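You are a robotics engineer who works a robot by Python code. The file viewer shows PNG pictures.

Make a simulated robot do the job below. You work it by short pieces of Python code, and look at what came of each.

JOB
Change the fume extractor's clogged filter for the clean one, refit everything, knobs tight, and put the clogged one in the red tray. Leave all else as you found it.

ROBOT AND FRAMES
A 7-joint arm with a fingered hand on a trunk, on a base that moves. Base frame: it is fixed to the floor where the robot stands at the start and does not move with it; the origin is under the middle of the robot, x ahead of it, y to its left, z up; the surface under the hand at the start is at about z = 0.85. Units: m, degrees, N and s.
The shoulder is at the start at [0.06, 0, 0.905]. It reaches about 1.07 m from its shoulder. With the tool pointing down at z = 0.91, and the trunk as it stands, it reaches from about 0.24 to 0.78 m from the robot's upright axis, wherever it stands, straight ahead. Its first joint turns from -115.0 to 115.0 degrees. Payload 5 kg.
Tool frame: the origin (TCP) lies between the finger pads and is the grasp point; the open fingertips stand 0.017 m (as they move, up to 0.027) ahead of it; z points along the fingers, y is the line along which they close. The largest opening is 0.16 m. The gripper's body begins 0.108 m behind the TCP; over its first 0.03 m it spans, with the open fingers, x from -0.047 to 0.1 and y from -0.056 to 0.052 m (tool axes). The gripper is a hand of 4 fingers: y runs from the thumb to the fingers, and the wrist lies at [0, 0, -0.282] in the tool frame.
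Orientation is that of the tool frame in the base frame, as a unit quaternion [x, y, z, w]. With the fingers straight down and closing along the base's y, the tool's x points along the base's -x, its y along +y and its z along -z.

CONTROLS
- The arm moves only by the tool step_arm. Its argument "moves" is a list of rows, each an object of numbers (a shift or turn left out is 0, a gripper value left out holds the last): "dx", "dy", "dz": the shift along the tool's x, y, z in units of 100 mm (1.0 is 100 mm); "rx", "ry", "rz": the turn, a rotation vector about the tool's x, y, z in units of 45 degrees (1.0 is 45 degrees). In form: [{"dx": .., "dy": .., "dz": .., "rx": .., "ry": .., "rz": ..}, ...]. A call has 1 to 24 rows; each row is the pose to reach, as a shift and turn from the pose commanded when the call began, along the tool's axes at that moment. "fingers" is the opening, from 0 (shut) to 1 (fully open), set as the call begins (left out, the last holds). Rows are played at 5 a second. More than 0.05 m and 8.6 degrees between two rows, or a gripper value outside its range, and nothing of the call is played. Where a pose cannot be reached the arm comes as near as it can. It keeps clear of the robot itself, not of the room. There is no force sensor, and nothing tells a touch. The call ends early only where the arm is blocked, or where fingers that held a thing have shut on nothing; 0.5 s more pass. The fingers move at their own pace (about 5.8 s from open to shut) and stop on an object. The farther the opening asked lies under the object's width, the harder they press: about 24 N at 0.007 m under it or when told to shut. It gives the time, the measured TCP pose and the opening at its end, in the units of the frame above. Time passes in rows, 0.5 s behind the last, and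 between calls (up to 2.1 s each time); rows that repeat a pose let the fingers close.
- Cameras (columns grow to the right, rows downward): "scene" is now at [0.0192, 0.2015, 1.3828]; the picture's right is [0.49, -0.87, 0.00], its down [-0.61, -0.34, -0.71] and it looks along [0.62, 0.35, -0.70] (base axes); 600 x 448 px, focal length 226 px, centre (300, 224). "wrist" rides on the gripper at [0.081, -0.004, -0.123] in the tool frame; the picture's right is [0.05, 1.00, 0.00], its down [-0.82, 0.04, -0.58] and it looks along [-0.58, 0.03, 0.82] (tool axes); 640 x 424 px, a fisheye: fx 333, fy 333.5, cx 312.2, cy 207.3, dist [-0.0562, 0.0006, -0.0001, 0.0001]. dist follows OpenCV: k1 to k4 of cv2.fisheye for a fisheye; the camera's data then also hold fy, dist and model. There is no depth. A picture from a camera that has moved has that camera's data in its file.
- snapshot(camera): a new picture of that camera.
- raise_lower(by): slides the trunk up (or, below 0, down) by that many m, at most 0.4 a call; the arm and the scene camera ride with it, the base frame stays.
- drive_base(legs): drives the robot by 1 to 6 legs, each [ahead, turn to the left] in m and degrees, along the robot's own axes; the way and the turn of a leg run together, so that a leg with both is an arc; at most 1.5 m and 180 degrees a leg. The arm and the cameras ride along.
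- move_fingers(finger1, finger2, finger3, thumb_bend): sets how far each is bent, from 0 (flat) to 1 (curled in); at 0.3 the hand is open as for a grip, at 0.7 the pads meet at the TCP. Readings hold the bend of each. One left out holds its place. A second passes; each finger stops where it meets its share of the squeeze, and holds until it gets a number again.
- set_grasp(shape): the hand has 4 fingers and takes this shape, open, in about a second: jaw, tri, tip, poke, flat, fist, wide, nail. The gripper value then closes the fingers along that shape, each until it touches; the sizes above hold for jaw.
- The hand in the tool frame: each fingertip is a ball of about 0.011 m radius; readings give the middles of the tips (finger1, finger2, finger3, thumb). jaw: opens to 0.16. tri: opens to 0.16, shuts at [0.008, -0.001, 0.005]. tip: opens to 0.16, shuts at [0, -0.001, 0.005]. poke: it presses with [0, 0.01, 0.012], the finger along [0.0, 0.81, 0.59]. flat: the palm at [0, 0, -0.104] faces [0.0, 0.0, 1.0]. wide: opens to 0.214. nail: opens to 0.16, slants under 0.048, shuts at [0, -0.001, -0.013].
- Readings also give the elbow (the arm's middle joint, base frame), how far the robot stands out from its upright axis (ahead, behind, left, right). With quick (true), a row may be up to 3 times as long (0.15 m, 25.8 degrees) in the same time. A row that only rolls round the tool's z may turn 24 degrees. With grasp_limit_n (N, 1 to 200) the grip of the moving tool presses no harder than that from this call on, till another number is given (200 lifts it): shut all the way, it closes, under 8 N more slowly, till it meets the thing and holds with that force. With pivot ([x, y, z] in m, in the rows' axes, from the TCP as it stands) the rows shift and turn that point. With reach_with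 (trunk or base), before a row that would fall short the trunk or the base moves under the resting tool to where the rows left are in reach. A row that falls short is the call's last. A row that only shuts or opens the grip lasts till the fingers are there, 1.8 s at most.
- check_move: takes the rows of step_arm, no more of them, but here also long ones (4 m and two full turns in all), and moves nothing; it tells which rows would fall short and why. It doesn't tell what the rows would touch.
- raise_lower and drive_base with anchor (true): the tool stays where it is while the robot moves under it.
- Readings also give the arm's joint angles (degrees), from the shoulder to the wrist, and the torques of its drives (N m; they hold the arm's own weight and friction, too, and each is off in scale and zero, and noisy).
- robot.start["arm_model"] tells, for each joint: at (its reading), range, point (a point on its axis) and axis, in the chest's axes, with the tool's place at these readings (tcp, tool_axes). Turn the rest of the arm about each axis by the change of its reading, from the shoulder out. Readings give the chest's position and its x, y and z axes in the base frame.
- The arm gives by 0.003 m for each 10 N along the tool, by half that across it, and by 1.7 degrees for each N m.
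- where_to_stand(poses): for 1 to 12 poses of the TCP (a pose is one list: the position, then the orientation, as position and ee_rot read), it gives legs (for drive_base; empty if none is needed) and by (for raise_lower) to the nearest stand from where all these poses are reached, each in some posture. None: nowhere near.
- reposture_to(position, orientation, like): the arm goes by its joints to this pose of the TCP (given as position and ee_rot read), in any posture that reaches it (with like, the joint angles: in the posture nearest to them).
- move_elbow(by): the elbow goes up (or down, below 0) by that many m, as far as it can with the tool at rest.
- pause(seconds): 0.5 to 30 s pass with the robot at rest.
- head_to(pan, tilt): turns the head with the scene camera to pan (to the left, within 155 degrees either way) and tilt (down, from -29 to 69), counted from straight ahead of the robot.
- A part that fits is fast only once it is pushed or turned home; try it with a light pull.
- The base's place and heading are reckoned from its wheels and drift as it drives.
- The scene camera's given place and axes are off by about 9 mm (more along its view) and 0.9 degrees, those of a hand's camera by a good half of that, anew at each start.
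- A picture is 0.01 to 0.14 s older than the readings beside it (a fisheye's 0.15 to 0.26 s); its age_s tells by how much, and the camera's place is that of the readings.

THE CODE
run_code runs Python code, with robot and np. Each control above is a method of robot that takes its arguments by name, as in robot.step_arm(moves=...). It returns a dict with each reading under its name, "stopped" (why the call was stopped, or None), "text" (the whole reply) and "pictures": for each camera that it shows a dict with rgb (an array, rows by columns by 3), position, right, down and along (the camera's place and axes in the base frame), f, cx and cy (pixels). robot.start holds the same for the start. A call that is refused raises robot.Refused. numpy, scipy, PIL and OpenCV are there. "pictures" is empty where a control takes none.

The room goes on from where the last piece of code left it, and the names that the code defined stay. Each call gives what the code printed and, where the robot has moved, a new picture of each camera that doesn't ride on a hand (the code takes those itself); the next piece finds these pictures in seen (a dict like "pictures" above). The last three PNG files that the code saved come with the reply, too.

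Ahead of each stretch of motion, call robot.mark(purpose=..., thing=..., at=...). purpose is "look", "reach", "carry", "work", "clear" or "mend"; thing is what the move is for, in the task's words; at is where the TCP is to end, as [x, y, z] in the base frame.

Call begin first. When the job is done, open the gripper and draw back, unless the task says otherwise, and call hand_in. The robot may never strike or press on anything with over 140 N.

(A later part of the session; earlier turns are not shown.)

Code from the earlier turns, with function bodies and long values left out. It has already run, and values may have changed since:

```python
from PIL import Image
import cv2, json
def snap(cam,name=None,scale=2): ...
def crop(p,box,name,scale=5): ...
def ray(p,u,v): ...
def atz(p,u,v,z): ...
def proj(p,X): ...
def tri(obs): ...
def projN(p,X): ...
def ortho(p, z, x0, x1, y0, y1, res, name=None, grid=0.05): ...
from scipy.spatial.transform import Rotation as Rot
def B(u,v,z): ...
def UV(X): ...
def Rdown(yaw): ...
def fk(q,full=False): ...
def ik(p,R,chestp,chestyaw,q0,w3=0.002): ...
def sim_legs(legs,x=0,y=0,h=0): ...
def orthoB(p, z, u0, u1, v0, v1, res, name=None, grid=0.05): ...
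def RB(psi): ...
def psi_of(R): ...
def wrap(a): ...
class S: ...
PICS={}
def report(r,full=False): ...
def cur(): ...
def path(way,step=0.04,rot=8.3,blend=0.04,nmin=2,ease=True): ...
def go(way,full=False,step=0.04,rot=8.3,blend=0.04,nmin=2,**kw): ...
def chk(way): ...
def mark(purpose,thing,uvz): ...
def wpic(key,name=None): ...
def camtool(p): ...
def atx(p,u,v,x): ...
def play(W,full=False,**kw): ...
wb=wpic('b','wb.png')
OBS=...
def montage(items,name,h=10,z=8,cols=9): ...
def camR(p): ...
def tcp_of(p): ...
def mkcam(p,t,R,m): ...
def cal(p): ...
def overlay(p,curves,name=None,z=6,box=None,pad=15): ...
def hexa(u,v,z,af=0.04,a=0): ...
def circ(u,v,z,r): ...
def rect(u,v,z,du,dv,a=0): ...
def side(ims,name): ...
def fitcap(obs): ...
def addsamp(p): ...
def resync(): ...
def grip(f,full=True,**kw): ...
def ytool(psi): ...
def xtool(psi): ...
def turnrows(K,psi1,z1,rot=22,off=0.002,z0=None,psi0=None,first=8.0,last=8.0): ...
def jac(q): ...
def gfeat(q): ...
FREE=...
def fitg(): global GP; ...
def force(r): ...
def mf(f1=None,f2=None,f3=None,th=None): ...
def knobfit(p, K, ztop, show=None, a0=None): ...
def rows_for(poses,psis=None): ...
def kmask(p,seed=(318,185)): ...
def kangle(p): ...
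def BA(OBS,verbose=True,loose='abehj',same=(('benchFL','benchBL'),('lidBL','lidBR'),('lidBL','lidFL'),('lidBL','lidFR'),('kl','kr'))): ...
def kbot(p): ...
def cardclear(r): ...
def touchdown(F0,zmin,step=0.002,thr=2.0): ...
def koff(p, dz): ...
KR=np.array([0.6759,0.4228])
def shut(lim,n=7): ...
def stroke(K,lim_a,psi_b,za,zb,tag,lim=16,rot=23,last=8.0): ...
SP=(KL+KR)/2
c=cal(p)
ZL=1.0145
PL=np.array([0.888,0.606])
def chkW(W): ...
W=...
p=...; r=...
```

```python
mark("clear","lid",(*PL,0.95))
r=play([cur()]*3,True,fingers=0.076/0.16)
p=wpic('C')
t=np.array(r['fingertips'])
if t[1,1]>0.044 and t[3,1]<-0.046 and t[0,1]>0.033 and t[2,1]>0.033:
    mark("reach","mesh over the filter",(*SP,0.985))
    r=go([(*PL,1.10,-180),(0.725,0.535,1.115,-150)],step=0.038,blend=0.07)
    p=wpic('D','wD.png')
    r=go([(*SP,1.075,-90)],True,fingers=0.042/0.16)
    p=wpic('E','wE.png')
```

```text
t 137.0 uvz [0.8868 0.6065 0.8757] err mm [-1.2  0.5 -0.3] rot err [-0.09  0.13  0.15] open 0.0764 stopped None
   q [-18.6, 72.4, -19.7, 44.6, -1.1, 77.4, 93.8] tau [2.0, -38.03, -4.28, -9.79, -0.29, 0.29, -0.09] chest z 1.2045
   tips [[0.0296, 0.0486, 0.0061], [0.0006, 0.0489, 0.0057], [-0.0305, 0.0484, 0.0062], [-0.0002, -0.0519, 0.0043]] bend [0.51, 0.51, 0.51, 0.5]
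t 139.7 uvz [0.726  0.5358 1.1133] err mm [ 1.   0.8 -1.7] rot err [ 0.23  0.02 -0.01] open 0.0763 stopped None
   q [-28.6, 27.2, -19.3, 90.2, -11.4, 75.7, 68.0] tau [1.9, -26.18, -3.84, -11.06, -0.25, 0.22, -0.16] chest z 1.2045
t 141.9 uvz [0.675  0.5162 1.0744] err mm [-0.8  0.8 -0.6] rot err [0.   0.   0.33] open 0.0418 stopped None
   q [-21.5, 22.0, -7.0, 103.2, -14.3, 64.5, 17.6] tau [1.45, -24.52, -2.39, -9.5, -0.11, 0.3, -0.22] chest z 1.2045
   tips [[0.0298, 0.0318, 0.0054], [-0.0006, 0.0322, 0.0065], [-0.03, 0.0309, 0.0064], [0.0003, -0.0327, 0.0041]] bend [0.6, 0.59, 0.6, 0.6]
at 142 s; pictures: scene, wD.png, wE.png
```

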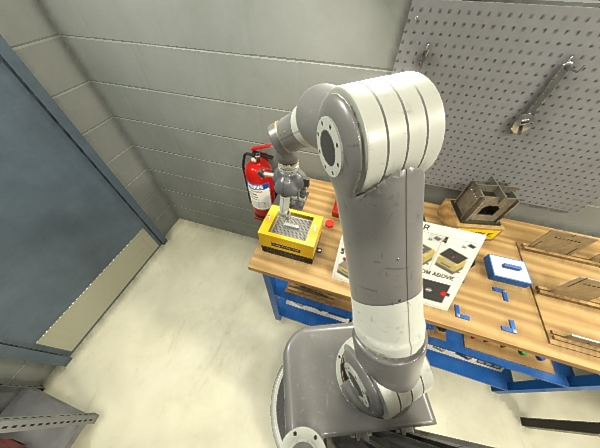

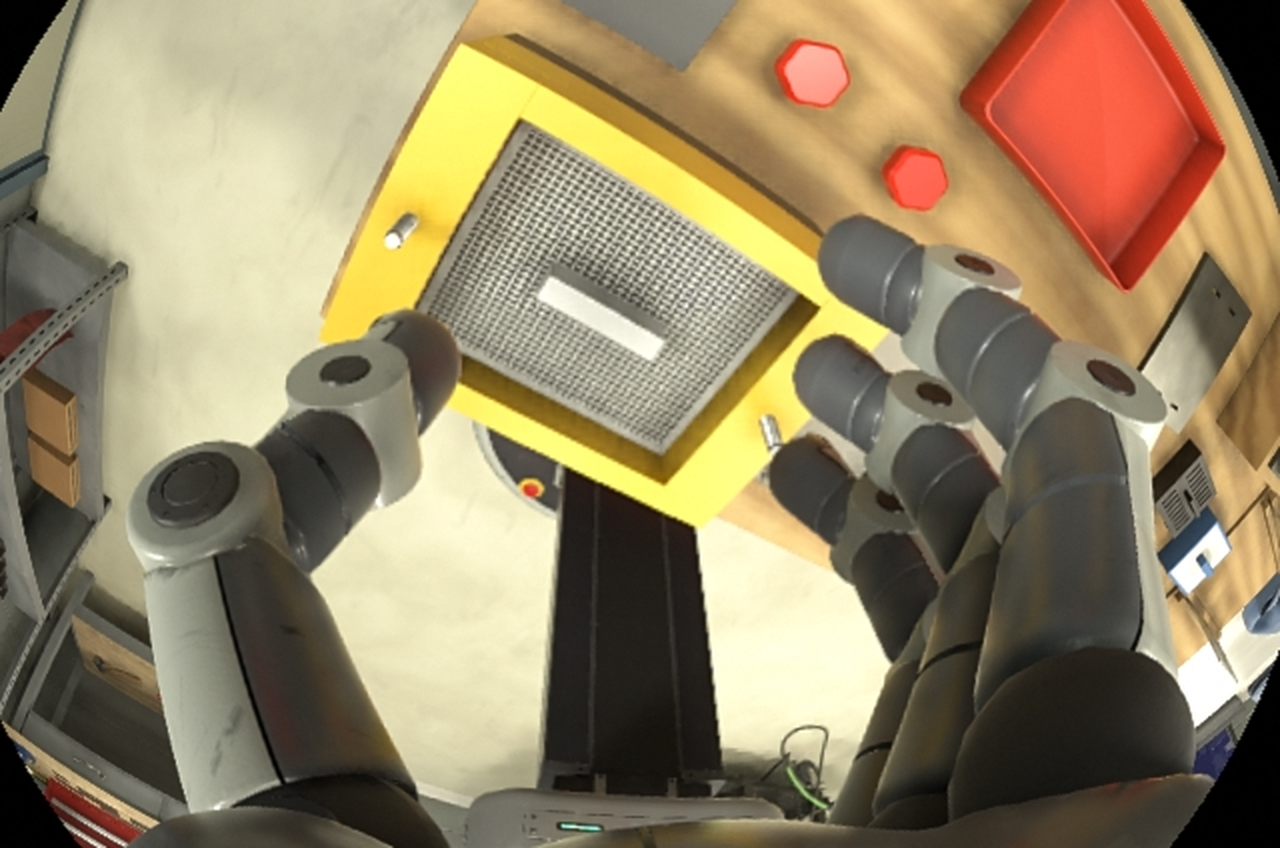

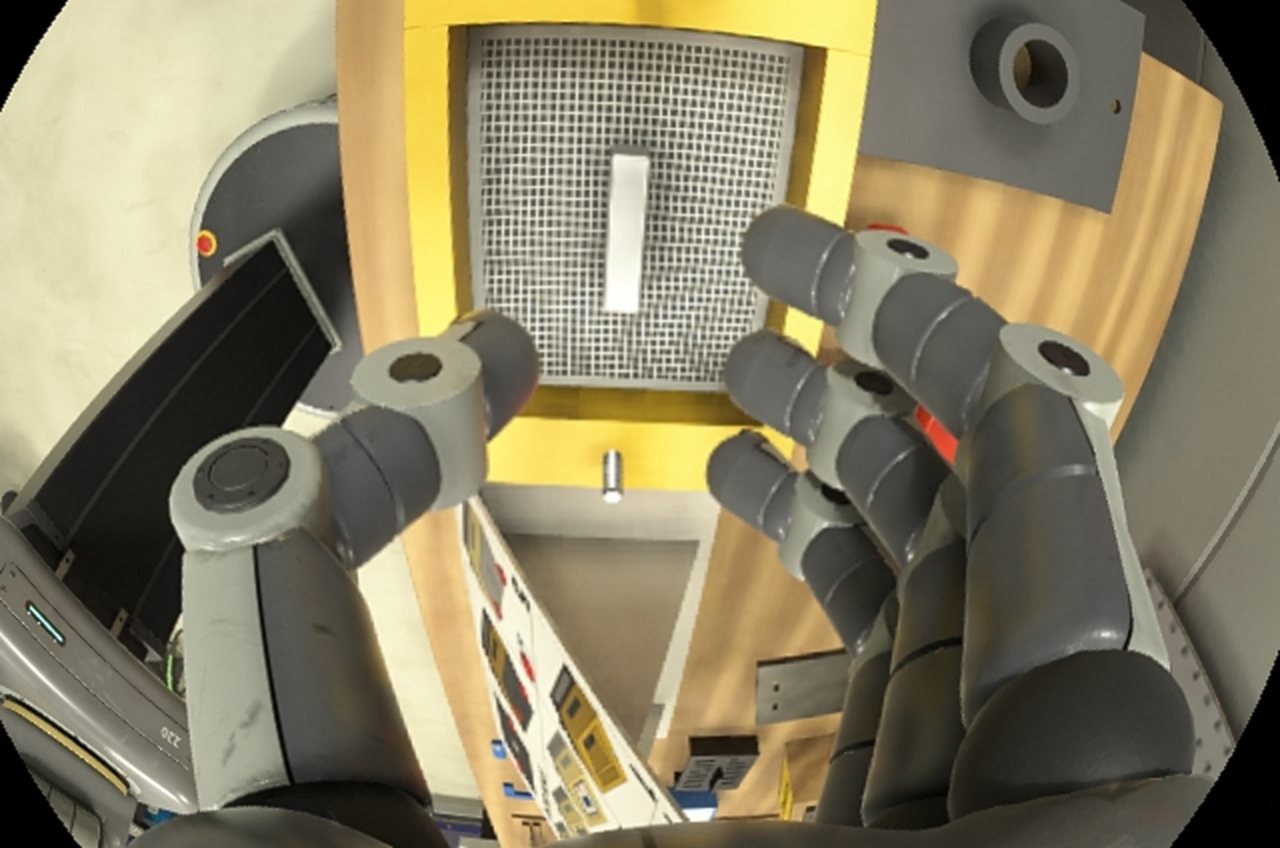

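```python
p=wpic('E');addsamp(p);FREE.append(S.last)
def cropg(p,box,name,z=5,g=10):
    im=cv2.resize(p['rgb'][box[1]:box[3],box[0]:box[2]],None,fx=z,fy=z,interpolation=cv2.INTER_CUBIC)
    for x in range((box[0]//g+1)*g,box[2],g):
        cv2.line(im,((x-box[0])*z,0),((x-box[0])*z,6),(0,0,255),1)
        if x%(2*g)==0: cv2.putText(im,str(x),((x-box[0])*z-12,18),cv2.FONT_HERSHEY_SIMPLEX,0.4,(0,0,255),1)
    for y in range((box[1]//g+1)*g,box[3],g):
        cv2.line(im,(0,(y-box[1])*z),(6,(y-box[1])*z),(0,0,255),1)
        if y%(2*g)==0: cv2.putText(im,str(y),(8,(y-box[1])*z+4),cv2.FONT_HERSHEY_SIMPLEX,0.4,(0,0,255),1)
    Image.fromarray(im).save(name)
cropg(PICS['D'],(180,40,420,270),'c0.png',4)
cropg(PICS['E'],(200,0,440,260),'c1.png',4)
```

```text
at 142 s; pictures: c0.png, c1.png
```

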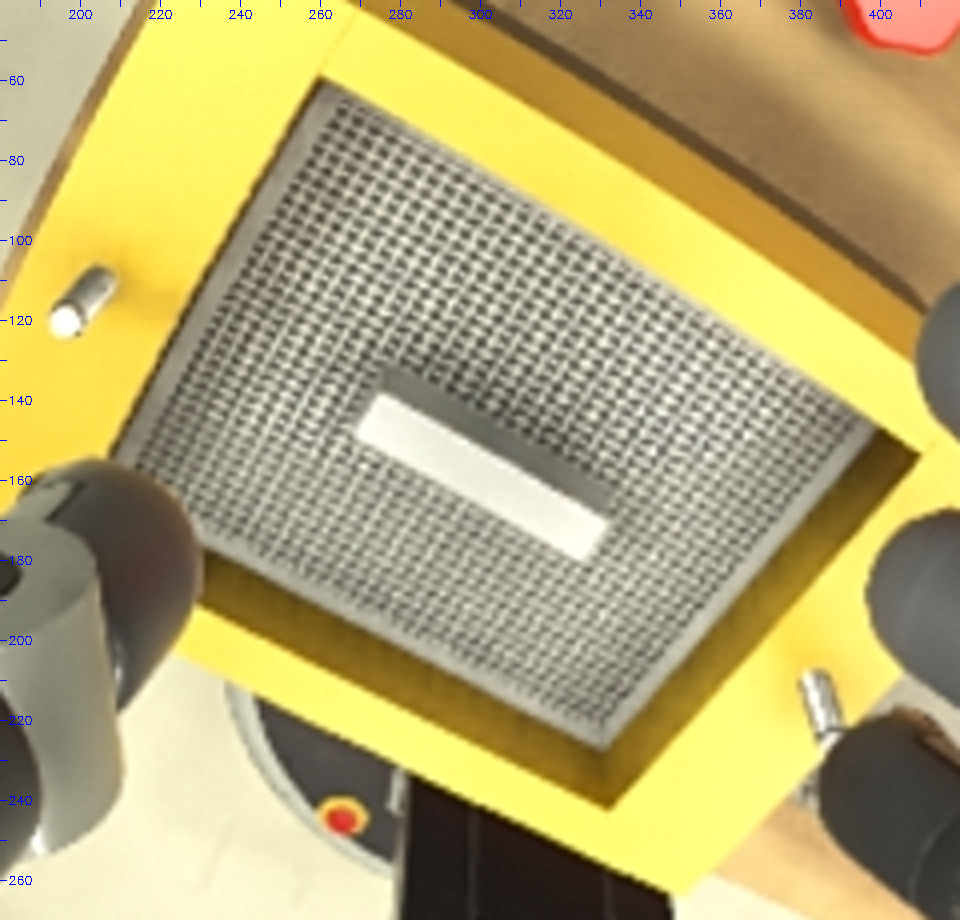

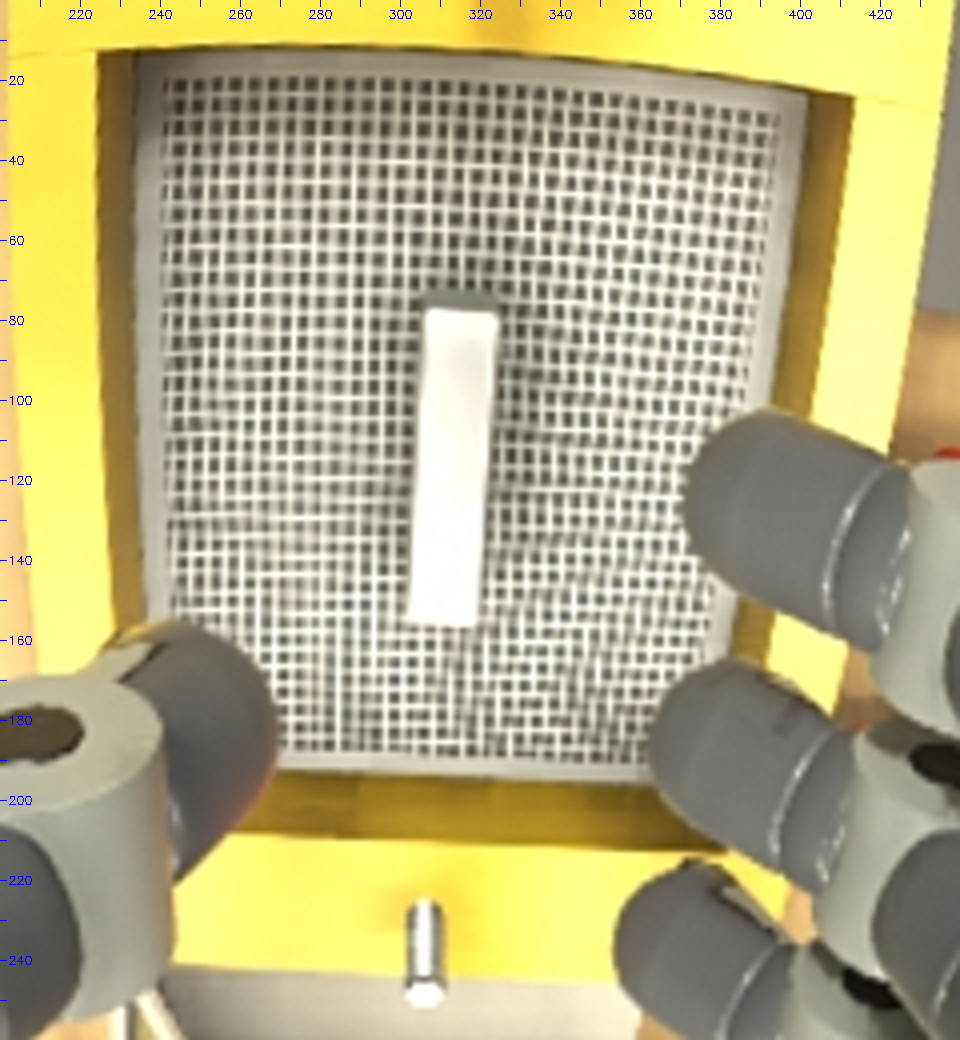

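```python
d_=lambda a,b:(180+a/4,40+b/4);e_=lambda a,b:(200+a/4,b/4)
OBS2=dict(OBS)
OBS2.update({
 'hBL':{'D':d_(381,392),'E':e_(499,312)},'hFL':{'D':d_(354,433),'E':e_(424,309)},
 'hBR':{'D':d_(611,527),'E':e_(477,627)},'hFR':{'D':d_(585,564),'E':e_(408,624)},
 'recBL':{'D':d_(319,74),'E':e_(853,96)},
 'studR':{'E':e_(426,992),'y':(308.5,308.5),'x':(306.7,252)},
 'studL':{'D':d_(65,323),'t':(199.5,312.5)},
 'boxFR':{'D':d_(682,897),'R4':(284,12)},
})
OBS2['benchBL']=dict(OBS['benchBL'],E=(611,52),x=(613,50),y=(621.5,49.5)) if False else dict(OBS['benchBL'],E=(611,52),x=(613,50))
OBS2['lidBR']=dict(OBS['lidBR'],t=(221.5,51.5),y=(409.5,302));OBS2['lidFR']=dict(OBS['lidFR'],y=(206.5,295))
del OBS2['boxFR']
M3,C3,P3=BA(OBS2,loose='abehjD',same=(('benchFL','benchBL'),('lidBL','lidBR'),('lidBL','lidFL'),('lidBL','lidFR'),('kl','kr'),('hBL','hFL'),('hBL','hBR'),('hBL','hFR')))
cD,cE=C3['D'],C3['E']
for z in (0.985,0.987):
    print(z,'rec',[UV(atz(cD,*d_(*q),z)) for q in[(319,74),(921,454),(610,810)]],[UV(atz(cE,*e_(*q),z)) for q in[(96,51),(853,96),(430,840)]],'boxFR',UV(atz(cD,*d_(682,897),z)))
for z in (0.968,0.966,0.964,0.962):
    print(z,'mesh',UV(atz(cD,*d_(606,752),z)),[UV(atz(cE,*e_(*q),z)) for q in[(134,200),(797,200),(430,774),(462,288)]],UV(atz(cD,*d_(390,362),z)))
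```

```text
cost 139.43450504652574 dof 119 mount [-3.1998 -3.4249  1.8016] [-0.2836  0.471   0.2889] sd [0.4053 0.4051 0.7021 1.3067 2.0134 2.5968] drift [-0.001  -0.0057  0.0032]
lidBL [0.7497 0.6246 0.9905] [0.4 0.4 0.8] 0.7
lidBR [0.7494 0.4062 0.9905] [0.5 0.6 0.8] 0.6
lidFL [0.6017 0.625  0.9905] [0.4 0.4 0.8] 0.6
lidFR [0.601  0.4063 0.9905] [0.6 0.7 0.8] 0.3
kl [0.6754 0.6081 1.0161] [0.3 0.3 0.9] 0.4
kr [0.6756 0.4223 1.0161] [0.6 0.6 0.9] 0.5
sp [0.6756 0.516  1.0234] [0.3 0.4 0.8] 0.5
benchFL [0.5172 0.6547 0.849 ] [0.9 0.7 1.6] 0.3
benchBL [1.1114 0.6538 0.849 ] [1.8 1.5 1.6] 0.7
foot [0.7581 0.3199 0.8534] [1.1 1.7 2.2] 0.3
cardTL [0.7185 0.32   1.1131] [0.9 0.8 0.9] 0.4
screwL [0.6755 0.6368 0.8556] [0.4 0.4 1.6] 0.4
bs1 [ 0.5628 -0.1359  0.8577] [2.9 2.8 6.8] 0.1
bs2 [ 0.5618 -0.3137  0.8545] [3.6 3.8 5.3] 0.2
tabF [0.6632 0.646  0.8524] [0.4 0.4 1.6] 0.8
tabB [0.6871 0.6468 0.8508] [0.4 0.4 1.6] 0.4
hBL [0.6802 0.544  0.9772] [0.4 0.6 1.7] 0.2
hFL [0.6681 0.5438 0.977 ] [0.4 0.7 1.7] 0.5
hBR [0.6803 0.4846 0.9774] [0.5 0.9 1.7] 0.7
hFR [0.6682 0.4841 0.9771] [0.5 0.9 1.7] 0.4
recBL [0.7339 0.5897 0.9827] [0.5 0.5 1.6] 0.0
studR [0.6746 0.4228 1.0087] [1.1 2.4 2.4] 0.3
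studL [0.6764 0.6071 1.0112] [0.6 0.6 1.2] 0.3
0 [-0.3  0.  -0.6] [-0.05 -0.01  0.12]
1 [ 0.3 -0.   0.1] [-0.06 -0.05 -0.11]
2 [0.2 0.6 0.2] [0.09 0.01 0.01]
D [ 0.7 -0.1 -0.3] [-0.01 -0.04  0.41]
E [-0.1  0.3  0.2] [0.03 0.01 0.07]
a [-0.2  0.6 -0.2] [0.05 0.1  0.21]
b [ 0.2 -0.5 -2.1] [-0.06  0.01  0.05]
c [ 0.1 -0.2  0.7] [-0.09  0.03  0.  ]
e [-0.4  0.2  0.6] [ 0.07  0.04 -2.53]
g [-0.1  0.3  0.1] [ 0.03 -0.01  0.07]
h [-0.6  0.3  0.2] [ 0.07 -0.06  0.28]
j [-0.1 -0.3 -0.2] [-0.01  0.01 -1.09]
t [0.8 0.3 0.6] [ 0.05 -0.03  0.08]
x [-0.2 -0.4  0.4] [ 0.06 -0.17 -0.21]
y [-0.2 -1.1  0.5] [-0.05  0.03 -0.04]
0.985 rec [array([0.7345, 0.5896, 0.985 ]), array([0.7355, 0.4422, 0.985 ]), array([0.6171, 0.4409, 0.985 ])] [array([0.6143, 0.5893, 0.985 ]), array([0.7332, 0.5897, 0.985 ]), array([0.6743, 0.4415, 0.985 ])] boxFR [0.6021 0.4064 0.985 ]
0.987 rec [array([0.7349, 0.5896, 0.987 ]), array([0.736 , 0.4433, 0.987 ]), array([0.6184, 0.442 , 0.987 ])] [array([0.6148, 0.5894, 0.987 ]), array([0.7326, 0.5898, 0.987 ]), array([0.6743, 0.4429, 0.987 ])] boxFR [0.6036 0.4078 0.987 ]
0.968 mesh [0.621  0.4438 0.968 ] [array([0.6171, 0.5611, 0.968 ]), array([0.7308, 0.5683, 0.968 ]), array([0.6741, 0.4457, 0.968 ]), array([0.6742, 0.5459, 0.968 ])] [0.6834 0.5446 0.968 ]
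0.966 mesh [0.6197 0.4428 0.966 ] [array([0.6167, 0.5608, 0.966 ]), array([0.7314, 0.5681, 0.966 ]), array([0.6741, 0.4444, 0.966 ]), array([0.6743, 0.5455, 0.966 ])] [0.6826 0.5443 0.966 ]
0.964 mesh [0.6185 0.4418 0.964 ] [array([0.6162, 0.5605, 0.964 ]), array([0.7319, 0.5679, 0.964 ]), array([0.6742, 0.4431, 0.964 ]), array([0.6743, 0.5451, 0.964 ])] [0.6818 0.5441 0.964 ]
0.962 mesh [0.6172 0.4407 0.962 ] [array([0.6158, 0.5602, 0.962 ]), array([0.7325, 0.5676, 0.962 ]), array([0.6743, 0.4418, 0.962 ]), array([0.6744, 0.5446, 0.962 ])] [0.681  0.5438 0.962 ]
at 142 s; pictures: none, as the robot has not moved
```

```python
MOUNT=M3;CT=mkcam(wb,np.zeros(3),Rot.identity(),MOUNT);CAMS=C3
HM=np.array([0.6745,0.5141]);ZM=0.9795
r=play([(*HM,z,-90) for z in(1.065,1.045,1.022,1.002,0.990,0.983,ZM)],True,fingers=0.03/0.16);F=force(r);print(F)
p=wpic('F','wF.png');print(UV(tcp_of(p)[0]))
overlay(cal(p),[rect(*HM,0.977,0.012,0.06),rect(*HM,0.962,0.012,0.06),rect(0.6753,0.5155,0.985,0.1185,0.1484),rect(0.6753,0.5155,0.962,0.1185,0.1484)],'c0.png',z=3)
```

```text
t 143.4 uvz [0.6733 0.5142 0.9829] err mm [-1.2  0.1  3.4] rot err [0.09 0.07 0.17] open 0.0314 stopped None
   q [-20.5, 29.6, -6.0, 107.2, -8.8, 50.7, 20.7] tau [2.69, -20.78, -2.27, -5.04, -0.45, -0.08, -0.18] chest z 1.2047
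   tips [[0.0302, 0.0254, 0.0057], [-0.0001, 0.0256, 0.0059], [-0.0302, 0.0262, 0.0058], [0.0, -0.027, 0.0043]] bend [0.63, 0.63, 0.63, 0.62]
[  1.5771  -0.4681 -10.9258   0.0184]
[0.6737 0.5143 0.9824]
at 143 s; pictures: scene, wF.png, c0.png
```

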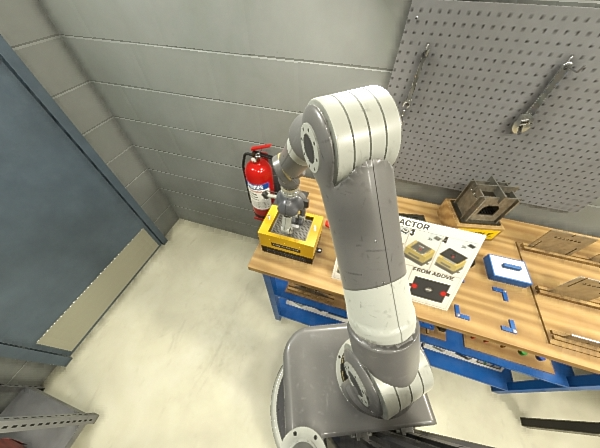

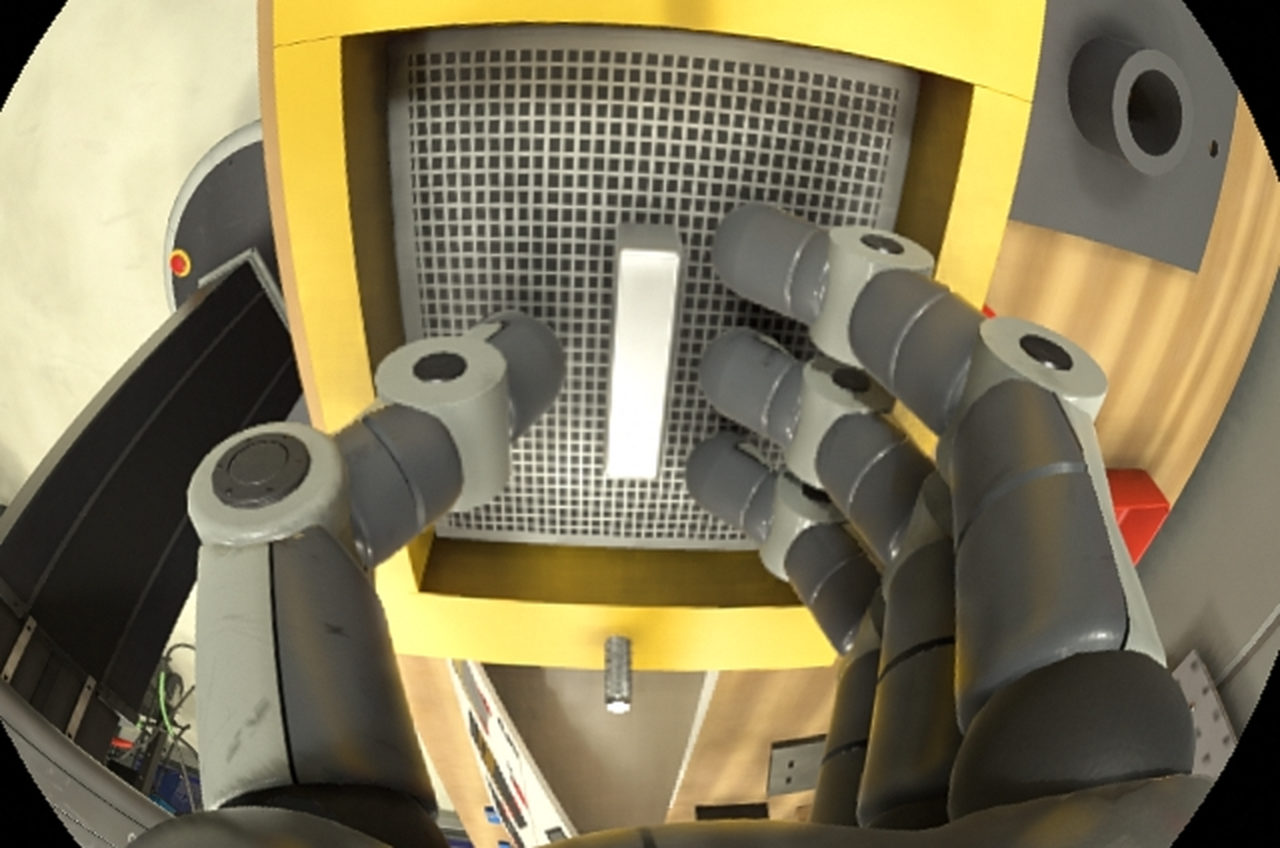

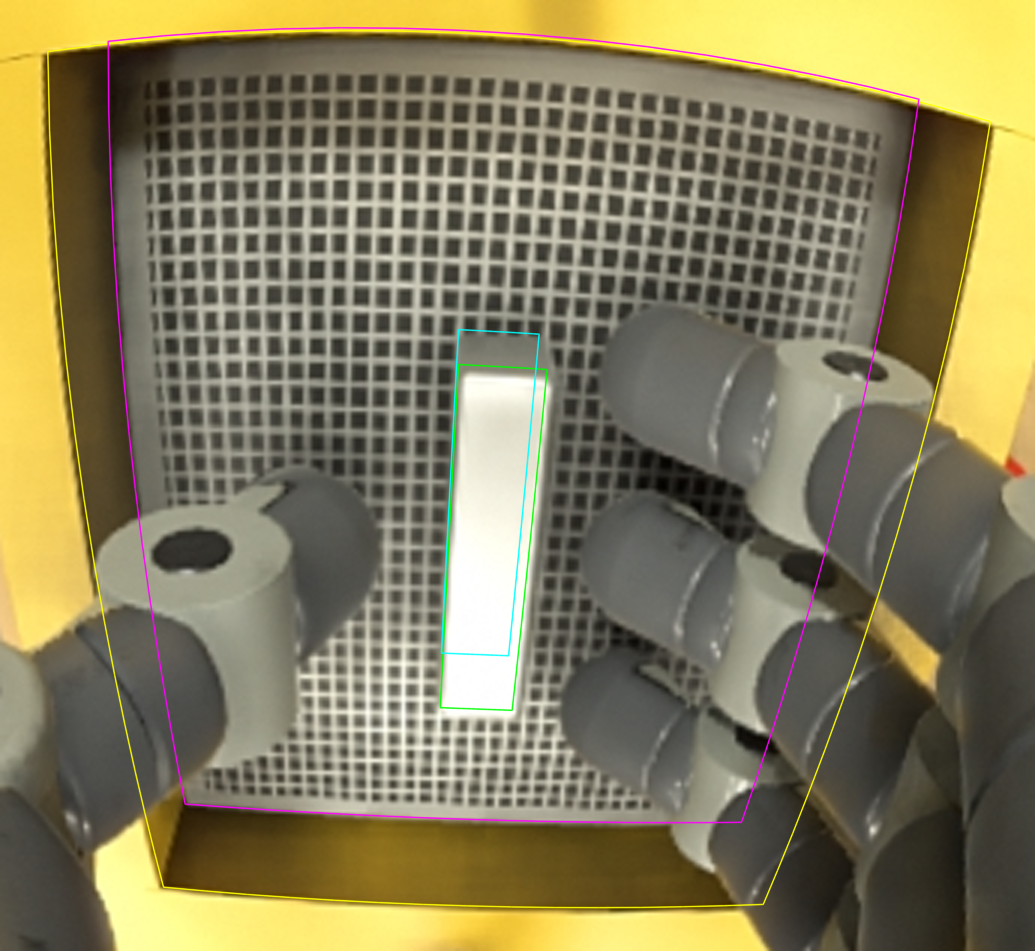

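```python
HM=np.array([0.6752,0.5146]);ZM=0.9832
r=play([(*HM,ZM,-90)]*5,True,fingers=0.0,grasp_limit_n=16);F=force(r);print(F)
p=wpic('G','wG.png');print(UV(tcp_of(p)[0]))
```

```text
t 144.9 uvz [0.6751 0.5144 0.9833] err mm [-0.1 -0.2  0.1] rot err [0.   0.   0.17] open 0.0121 stopped None
   q [-20.6, 29.6, -6.1, 107.1, -8.9, 50.8, 20.8] tau [1.37, -25.42, -1.75, -7.93, 0.02, 0.44, -0.06] chest z 1.2045
   tips [[0.0295, 0.0161, 0.0062], [0.0007, 0.0165, 0.006], [-0.0303, 0.016, 0.0059], [0.0007, -0.0183, 0.0044]] bend [0.67, 0.67, 0.67, 0.67]
[-0.4433  0.4442 -0.5909 -0.119 ]
[0.6742 0.5146 0.9825]
at 145 s; pictures: scene, wG.png
```

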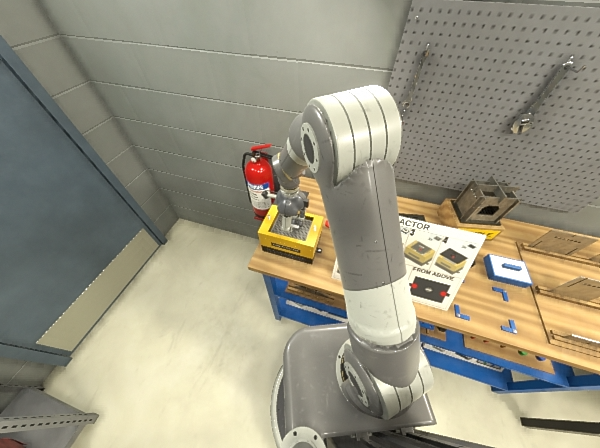

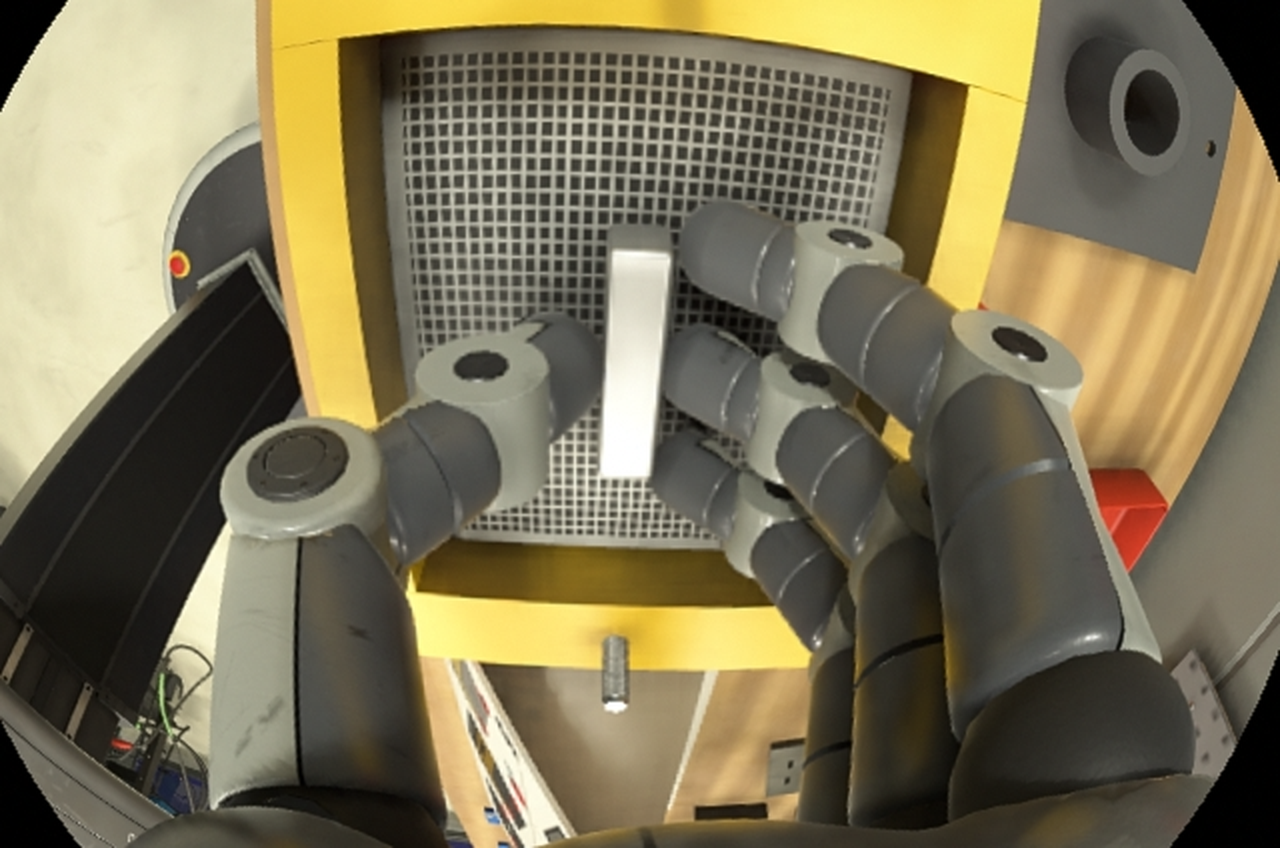

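```python
PM=np.array([0.942,0.463])
mark("carry","mesh",(*PM,0.873))
r=play([(*HM,z,-90) for z in(0.986,0.991,0.997,1.004,1.012,1.022,1.036,1.052,1.062)],True);print(force(r))
p=wpic('H','wH.png')
crop(snap('scene'),(230,150,360,280),'c0.png',7)
```

```text
t 147.2 uvz [0.6744 0.5141 1.0641] err mm [-0.8 -0.5  2.1] rot err [0.   0.   0.17] open 0.0117 stopped None
   q [-21.4, 22.5, -6.8, 104.3, -13.6, 62.5, 18.3] tau [1.43, -24.68, -1.53, -10.03, -0.29, 0.22, -0.2] chest z 1.2045
   tips [[0.0302, 0.0154, 0.0063], [0.0003, 0.0145, 0.0061], [-0.0297, 0.0152, 0.0062], [-0.0011, -0.0171, 0.0024]] bend [0.68, 0.68, 0.68, 0.67]
[0.1848 0.2928 1.677  0.071 ]
at 147 s; pictures: scene, wH.png, c0.png
```

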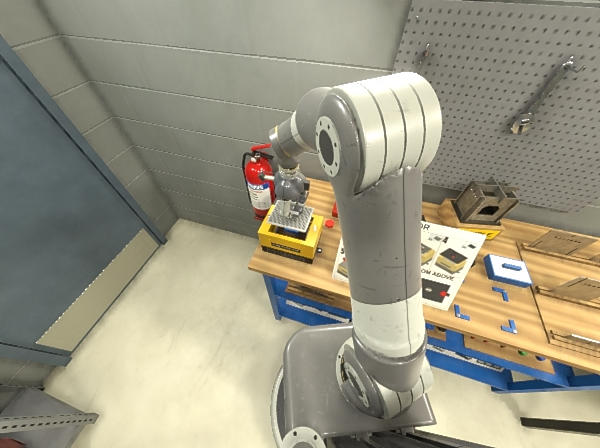

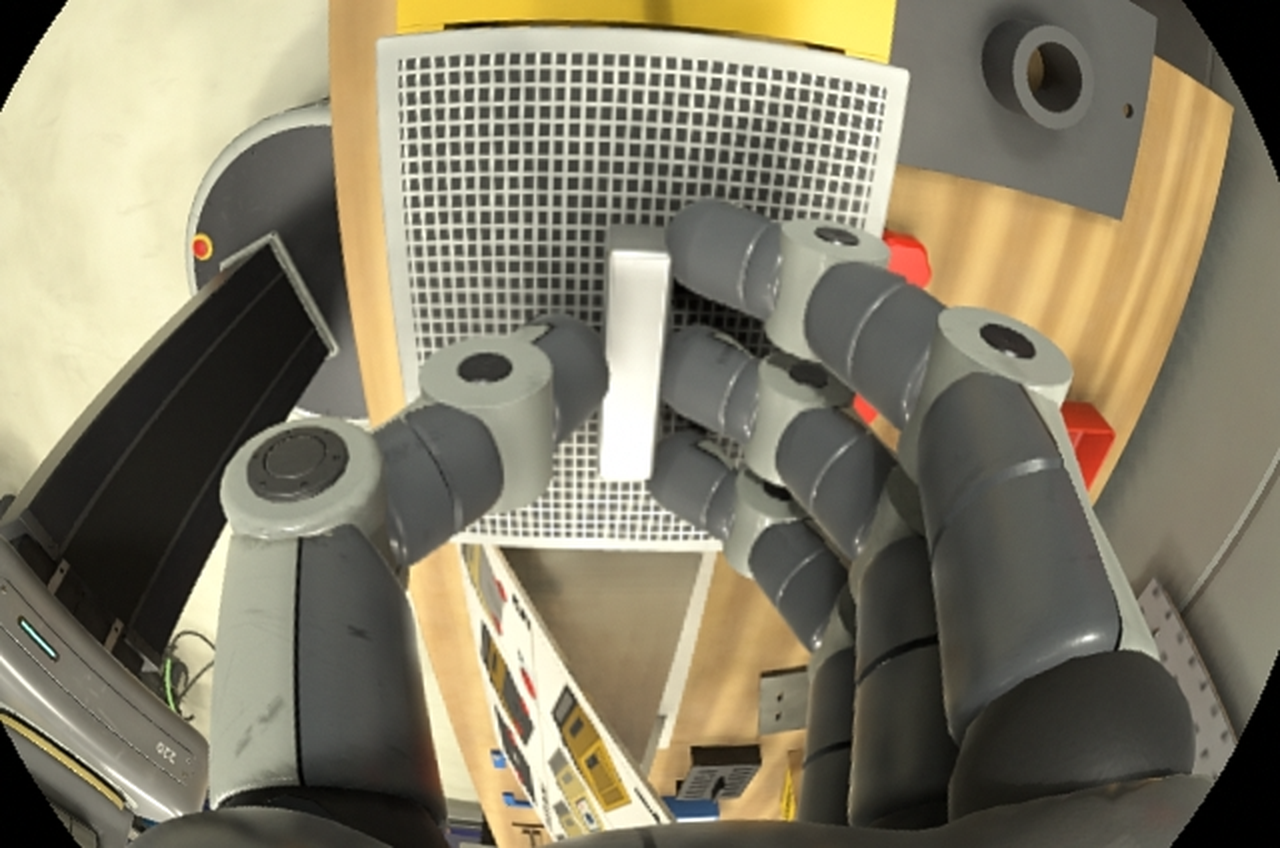

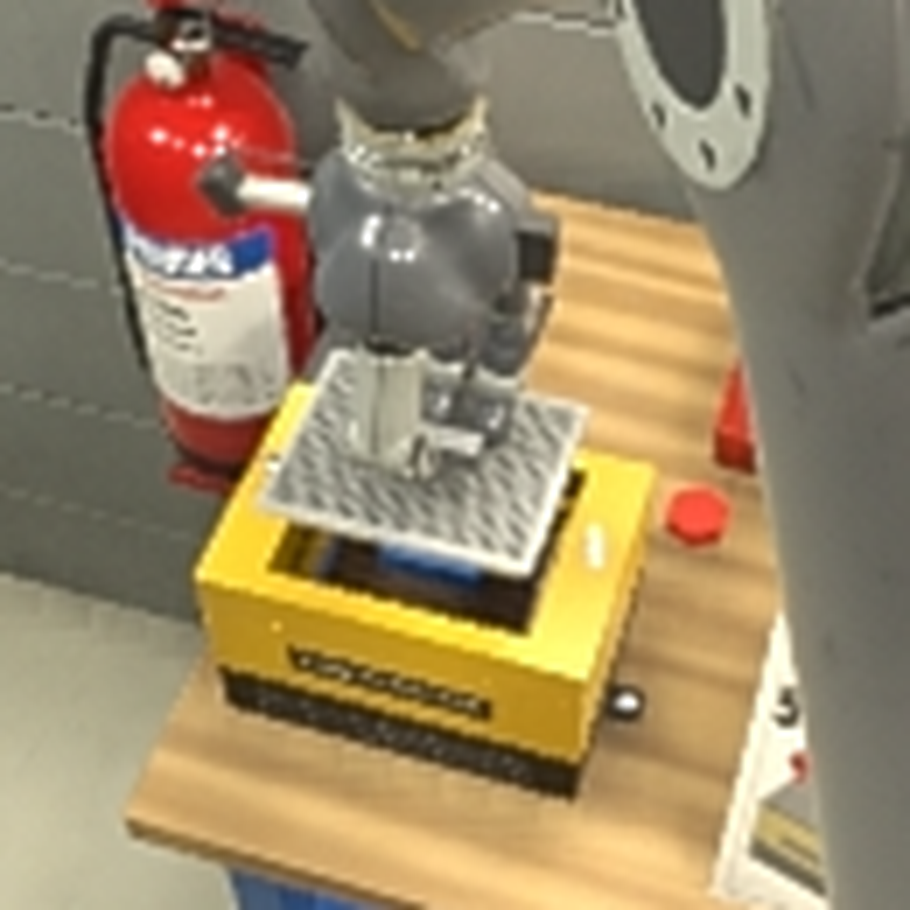

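```python
mc=[atz(CT,*q,0.018) for q in[(188,19.5),(455.5,35.3),(300,275)]];print(mc)
c=cal(PICS['H'])
print('lid edge',UV(atz(c,560.5,110,0.855)),UV(atz(c,452,83.3,0.855)),'tray',UV(atz(cal(PICS['s2']),325.5,10,0.889)),UV(atz(c,535,201.5,0.85)))
hw=(mc[1][1]-mc[0][1])/2;print('half width',hw)
PM=np.array([0.940,0.4625])
W=list(path([(0.78,0.50,1.072,-130),(*PM,1.06,-180),(*PM,0.897,-180)],step=0.036,rot=8.4,blend=0.045))+[(*PM,0.886,-180),(*PM,0.880,-180)]
if hw<0.061 and chkW(W):
    r=play(W,True);F0=force(r);print(F0,cardclear(r))
    r=play([(*PM,0.877,-180),(*PM,0.875,-180)]);d=force(r)-F0;print(d)
    ok=d[2]<-2.2 or touchdown(F0,0.866,0.002,2.2)
    p=wpic('I','wI.png');print(ok,cur())
```

```text
[array([ 0.0731, -0.0583,  0.018 ]), array([0.0733, 0.0568, 0.018 ]), array([-0.0728, -0.0057,  0.018 ])]
lid edge [0.9989 0.5293 0.855 ] [0.8234 0.5275 0.855 ] tray [0.891  0.3886 0.889 ] [1.0172 0.3809 0.85  ]
half width 0.057539278817866774
18 every row is in reach
t 151.3 uvz [0.9403 0.4644 0.8817] err mm [0.3 1.9 1.7] rot err [-0.07  0.25 -0.07] open 0.0117 stopped None
   q [-9.7, 68.3, -23.1, 53.6, 4.0, 73.3, 80.8] tau [1.45, -38.57, -4.41, -9.25, -0.23, 0.14, -0.24] chest z 1.2045
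   tips [[0.0302, 0.0154, 0.0063], [0.0003, 0.0145, 0.0061], [-0.0292, 0.0157, 0.0057], [-0.0011, -0.0171, 0.0024]] bend [0.68, 0.68, 0.68, 0.67]
[ 0.3616  0.6075 -0.1521  0.1261] 0.16360274516215634
t 151.9 uvz [0.9404 0.4637 0.8735] err mm [ 0.4  1.2 -1.5] rot err [ 0.02  0.11 -0.07] open 0.0117 stopped None
   q [-9.7, 68.8, -23.0, 53.4, 4.2, 72.8, 81.0] tau [1.18, -38.01, -4.53, -9.95, -0.26, 0.2, -0.11] chest z 1.2045
[ 0.2498  0.1294  0.132  -0.1012]
t 152.3 uvz [0.9403 0.4636 0.8739] err mm [0.3 1.1 0.9] rot err [0.02 0.11 0.04] open 0.0117 stopped None
   q [-9.7, 68.7, -23.0, 53.7, 4.3, 72.4, 81.0] tau [2.9, -35.05, -5.15, -8.49, -0.3, 0.25, -0.25] chest z 1.2046
   dF [ 0.1 -1.  -3.2 -0.1]
True [   0.94      0.4625    0.873  -180.    ]
at 152 s; pictures: scene, wI.png
```

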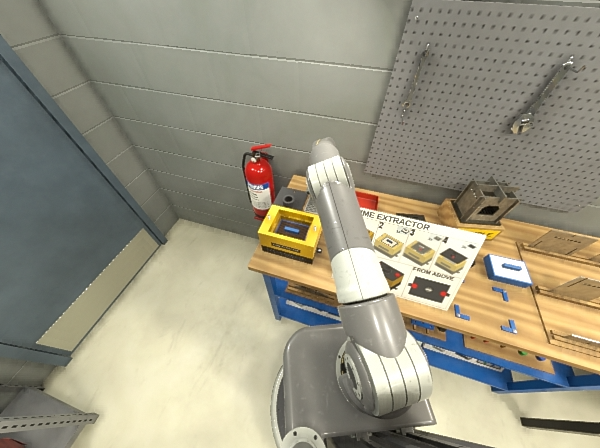

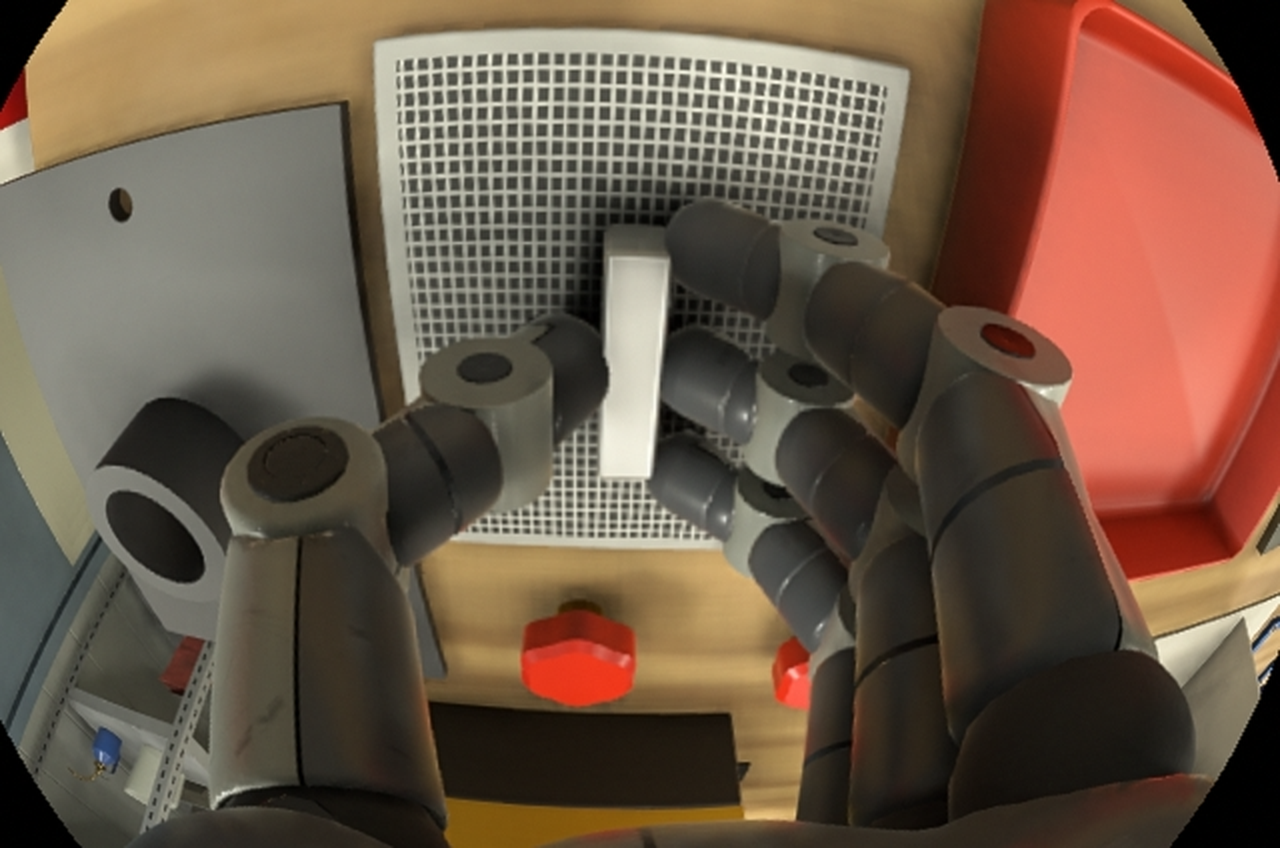

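```python
mark("clear","mesh",(*PM,0.95))
r=play([(*PM,0.8745,-180)]*3,True,fingers=0.034/0.16)
p=wpic('J','wJ.png')
t=np.array(r['fingertips'])
if t[:3,1].min()>0.023 and t[3,1]<-0.025:
    mark("reach","clogged filter",(*SP,0.96))
    r=go([(*PM,1.09,-180),(0.735,0.51,1.10,-155)],step=0.038,blend=0.08)
    p=wpic('K','wK.png')
    r=go([(*SP,1.05,-90)],True)
    p=wpic('L','wL.png')
```

```text
t 153.4 uvz [0.9403 0.4636 0.8741] err mm [ 0.3  1.1 -0.4] rot err [0.02 0.11 0.04] open 0.0357 stopped None
   q [-9.7, 68.8, -23.0, 53.6, 4.2, 72.7, 81.0] tau [1.04, -36.82, -5.39, -8.89, -0.24, 0.17, -0.15] chest z 1.2045
   tips [[0.03, 0.0263, 0.0053], [0.0, 0.0266, 0.0064], [-0.0299, 0.0261, 0.0059], [0.0004, -0.0311, 0.0039]] bend [0.62, 0.62, 0.62, 0.6]
t 156.3 uvz [0.7347 0.5092 1.0984] err mm [-0.3 -0.8 -1.6] rot err [0.11 0.01 0.26] open 0.033 stopped None
   q [-29.0, 27.8, -23.2, 92.7, -8.1, 73.0, 69.3] tau [2.56, -25.83, -3.72, -10.26, -0.25, 0.28, -0.13] chest z 1.2045
t 158.4 uvz [0.6752 0.5167 1.0521] err mm [-0.6  1.3  2.1] rot err [-0.09 -0.07  0.08] open 0.033 stopped None
   q [-22.9, 23.9, -8.7, 104.4, -12.2, 60.9, 18.2] tau [2.51, -24.05, -2.12, -9.88, -0.19, 0.36, -0.15] chest z 1.2045
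   tips [[0.0294, 0.027, 0.0071], [0.0001, 0.0272, 0.0076], [-0.0292, 0.0272, 0.0074], [-0.0004, -0.0301, 0.0046]] bend [0.62, 0.62, 0.62, 0.62]
at 158 s; pictures: scene, wJ.png, wK.png, wL.png
```

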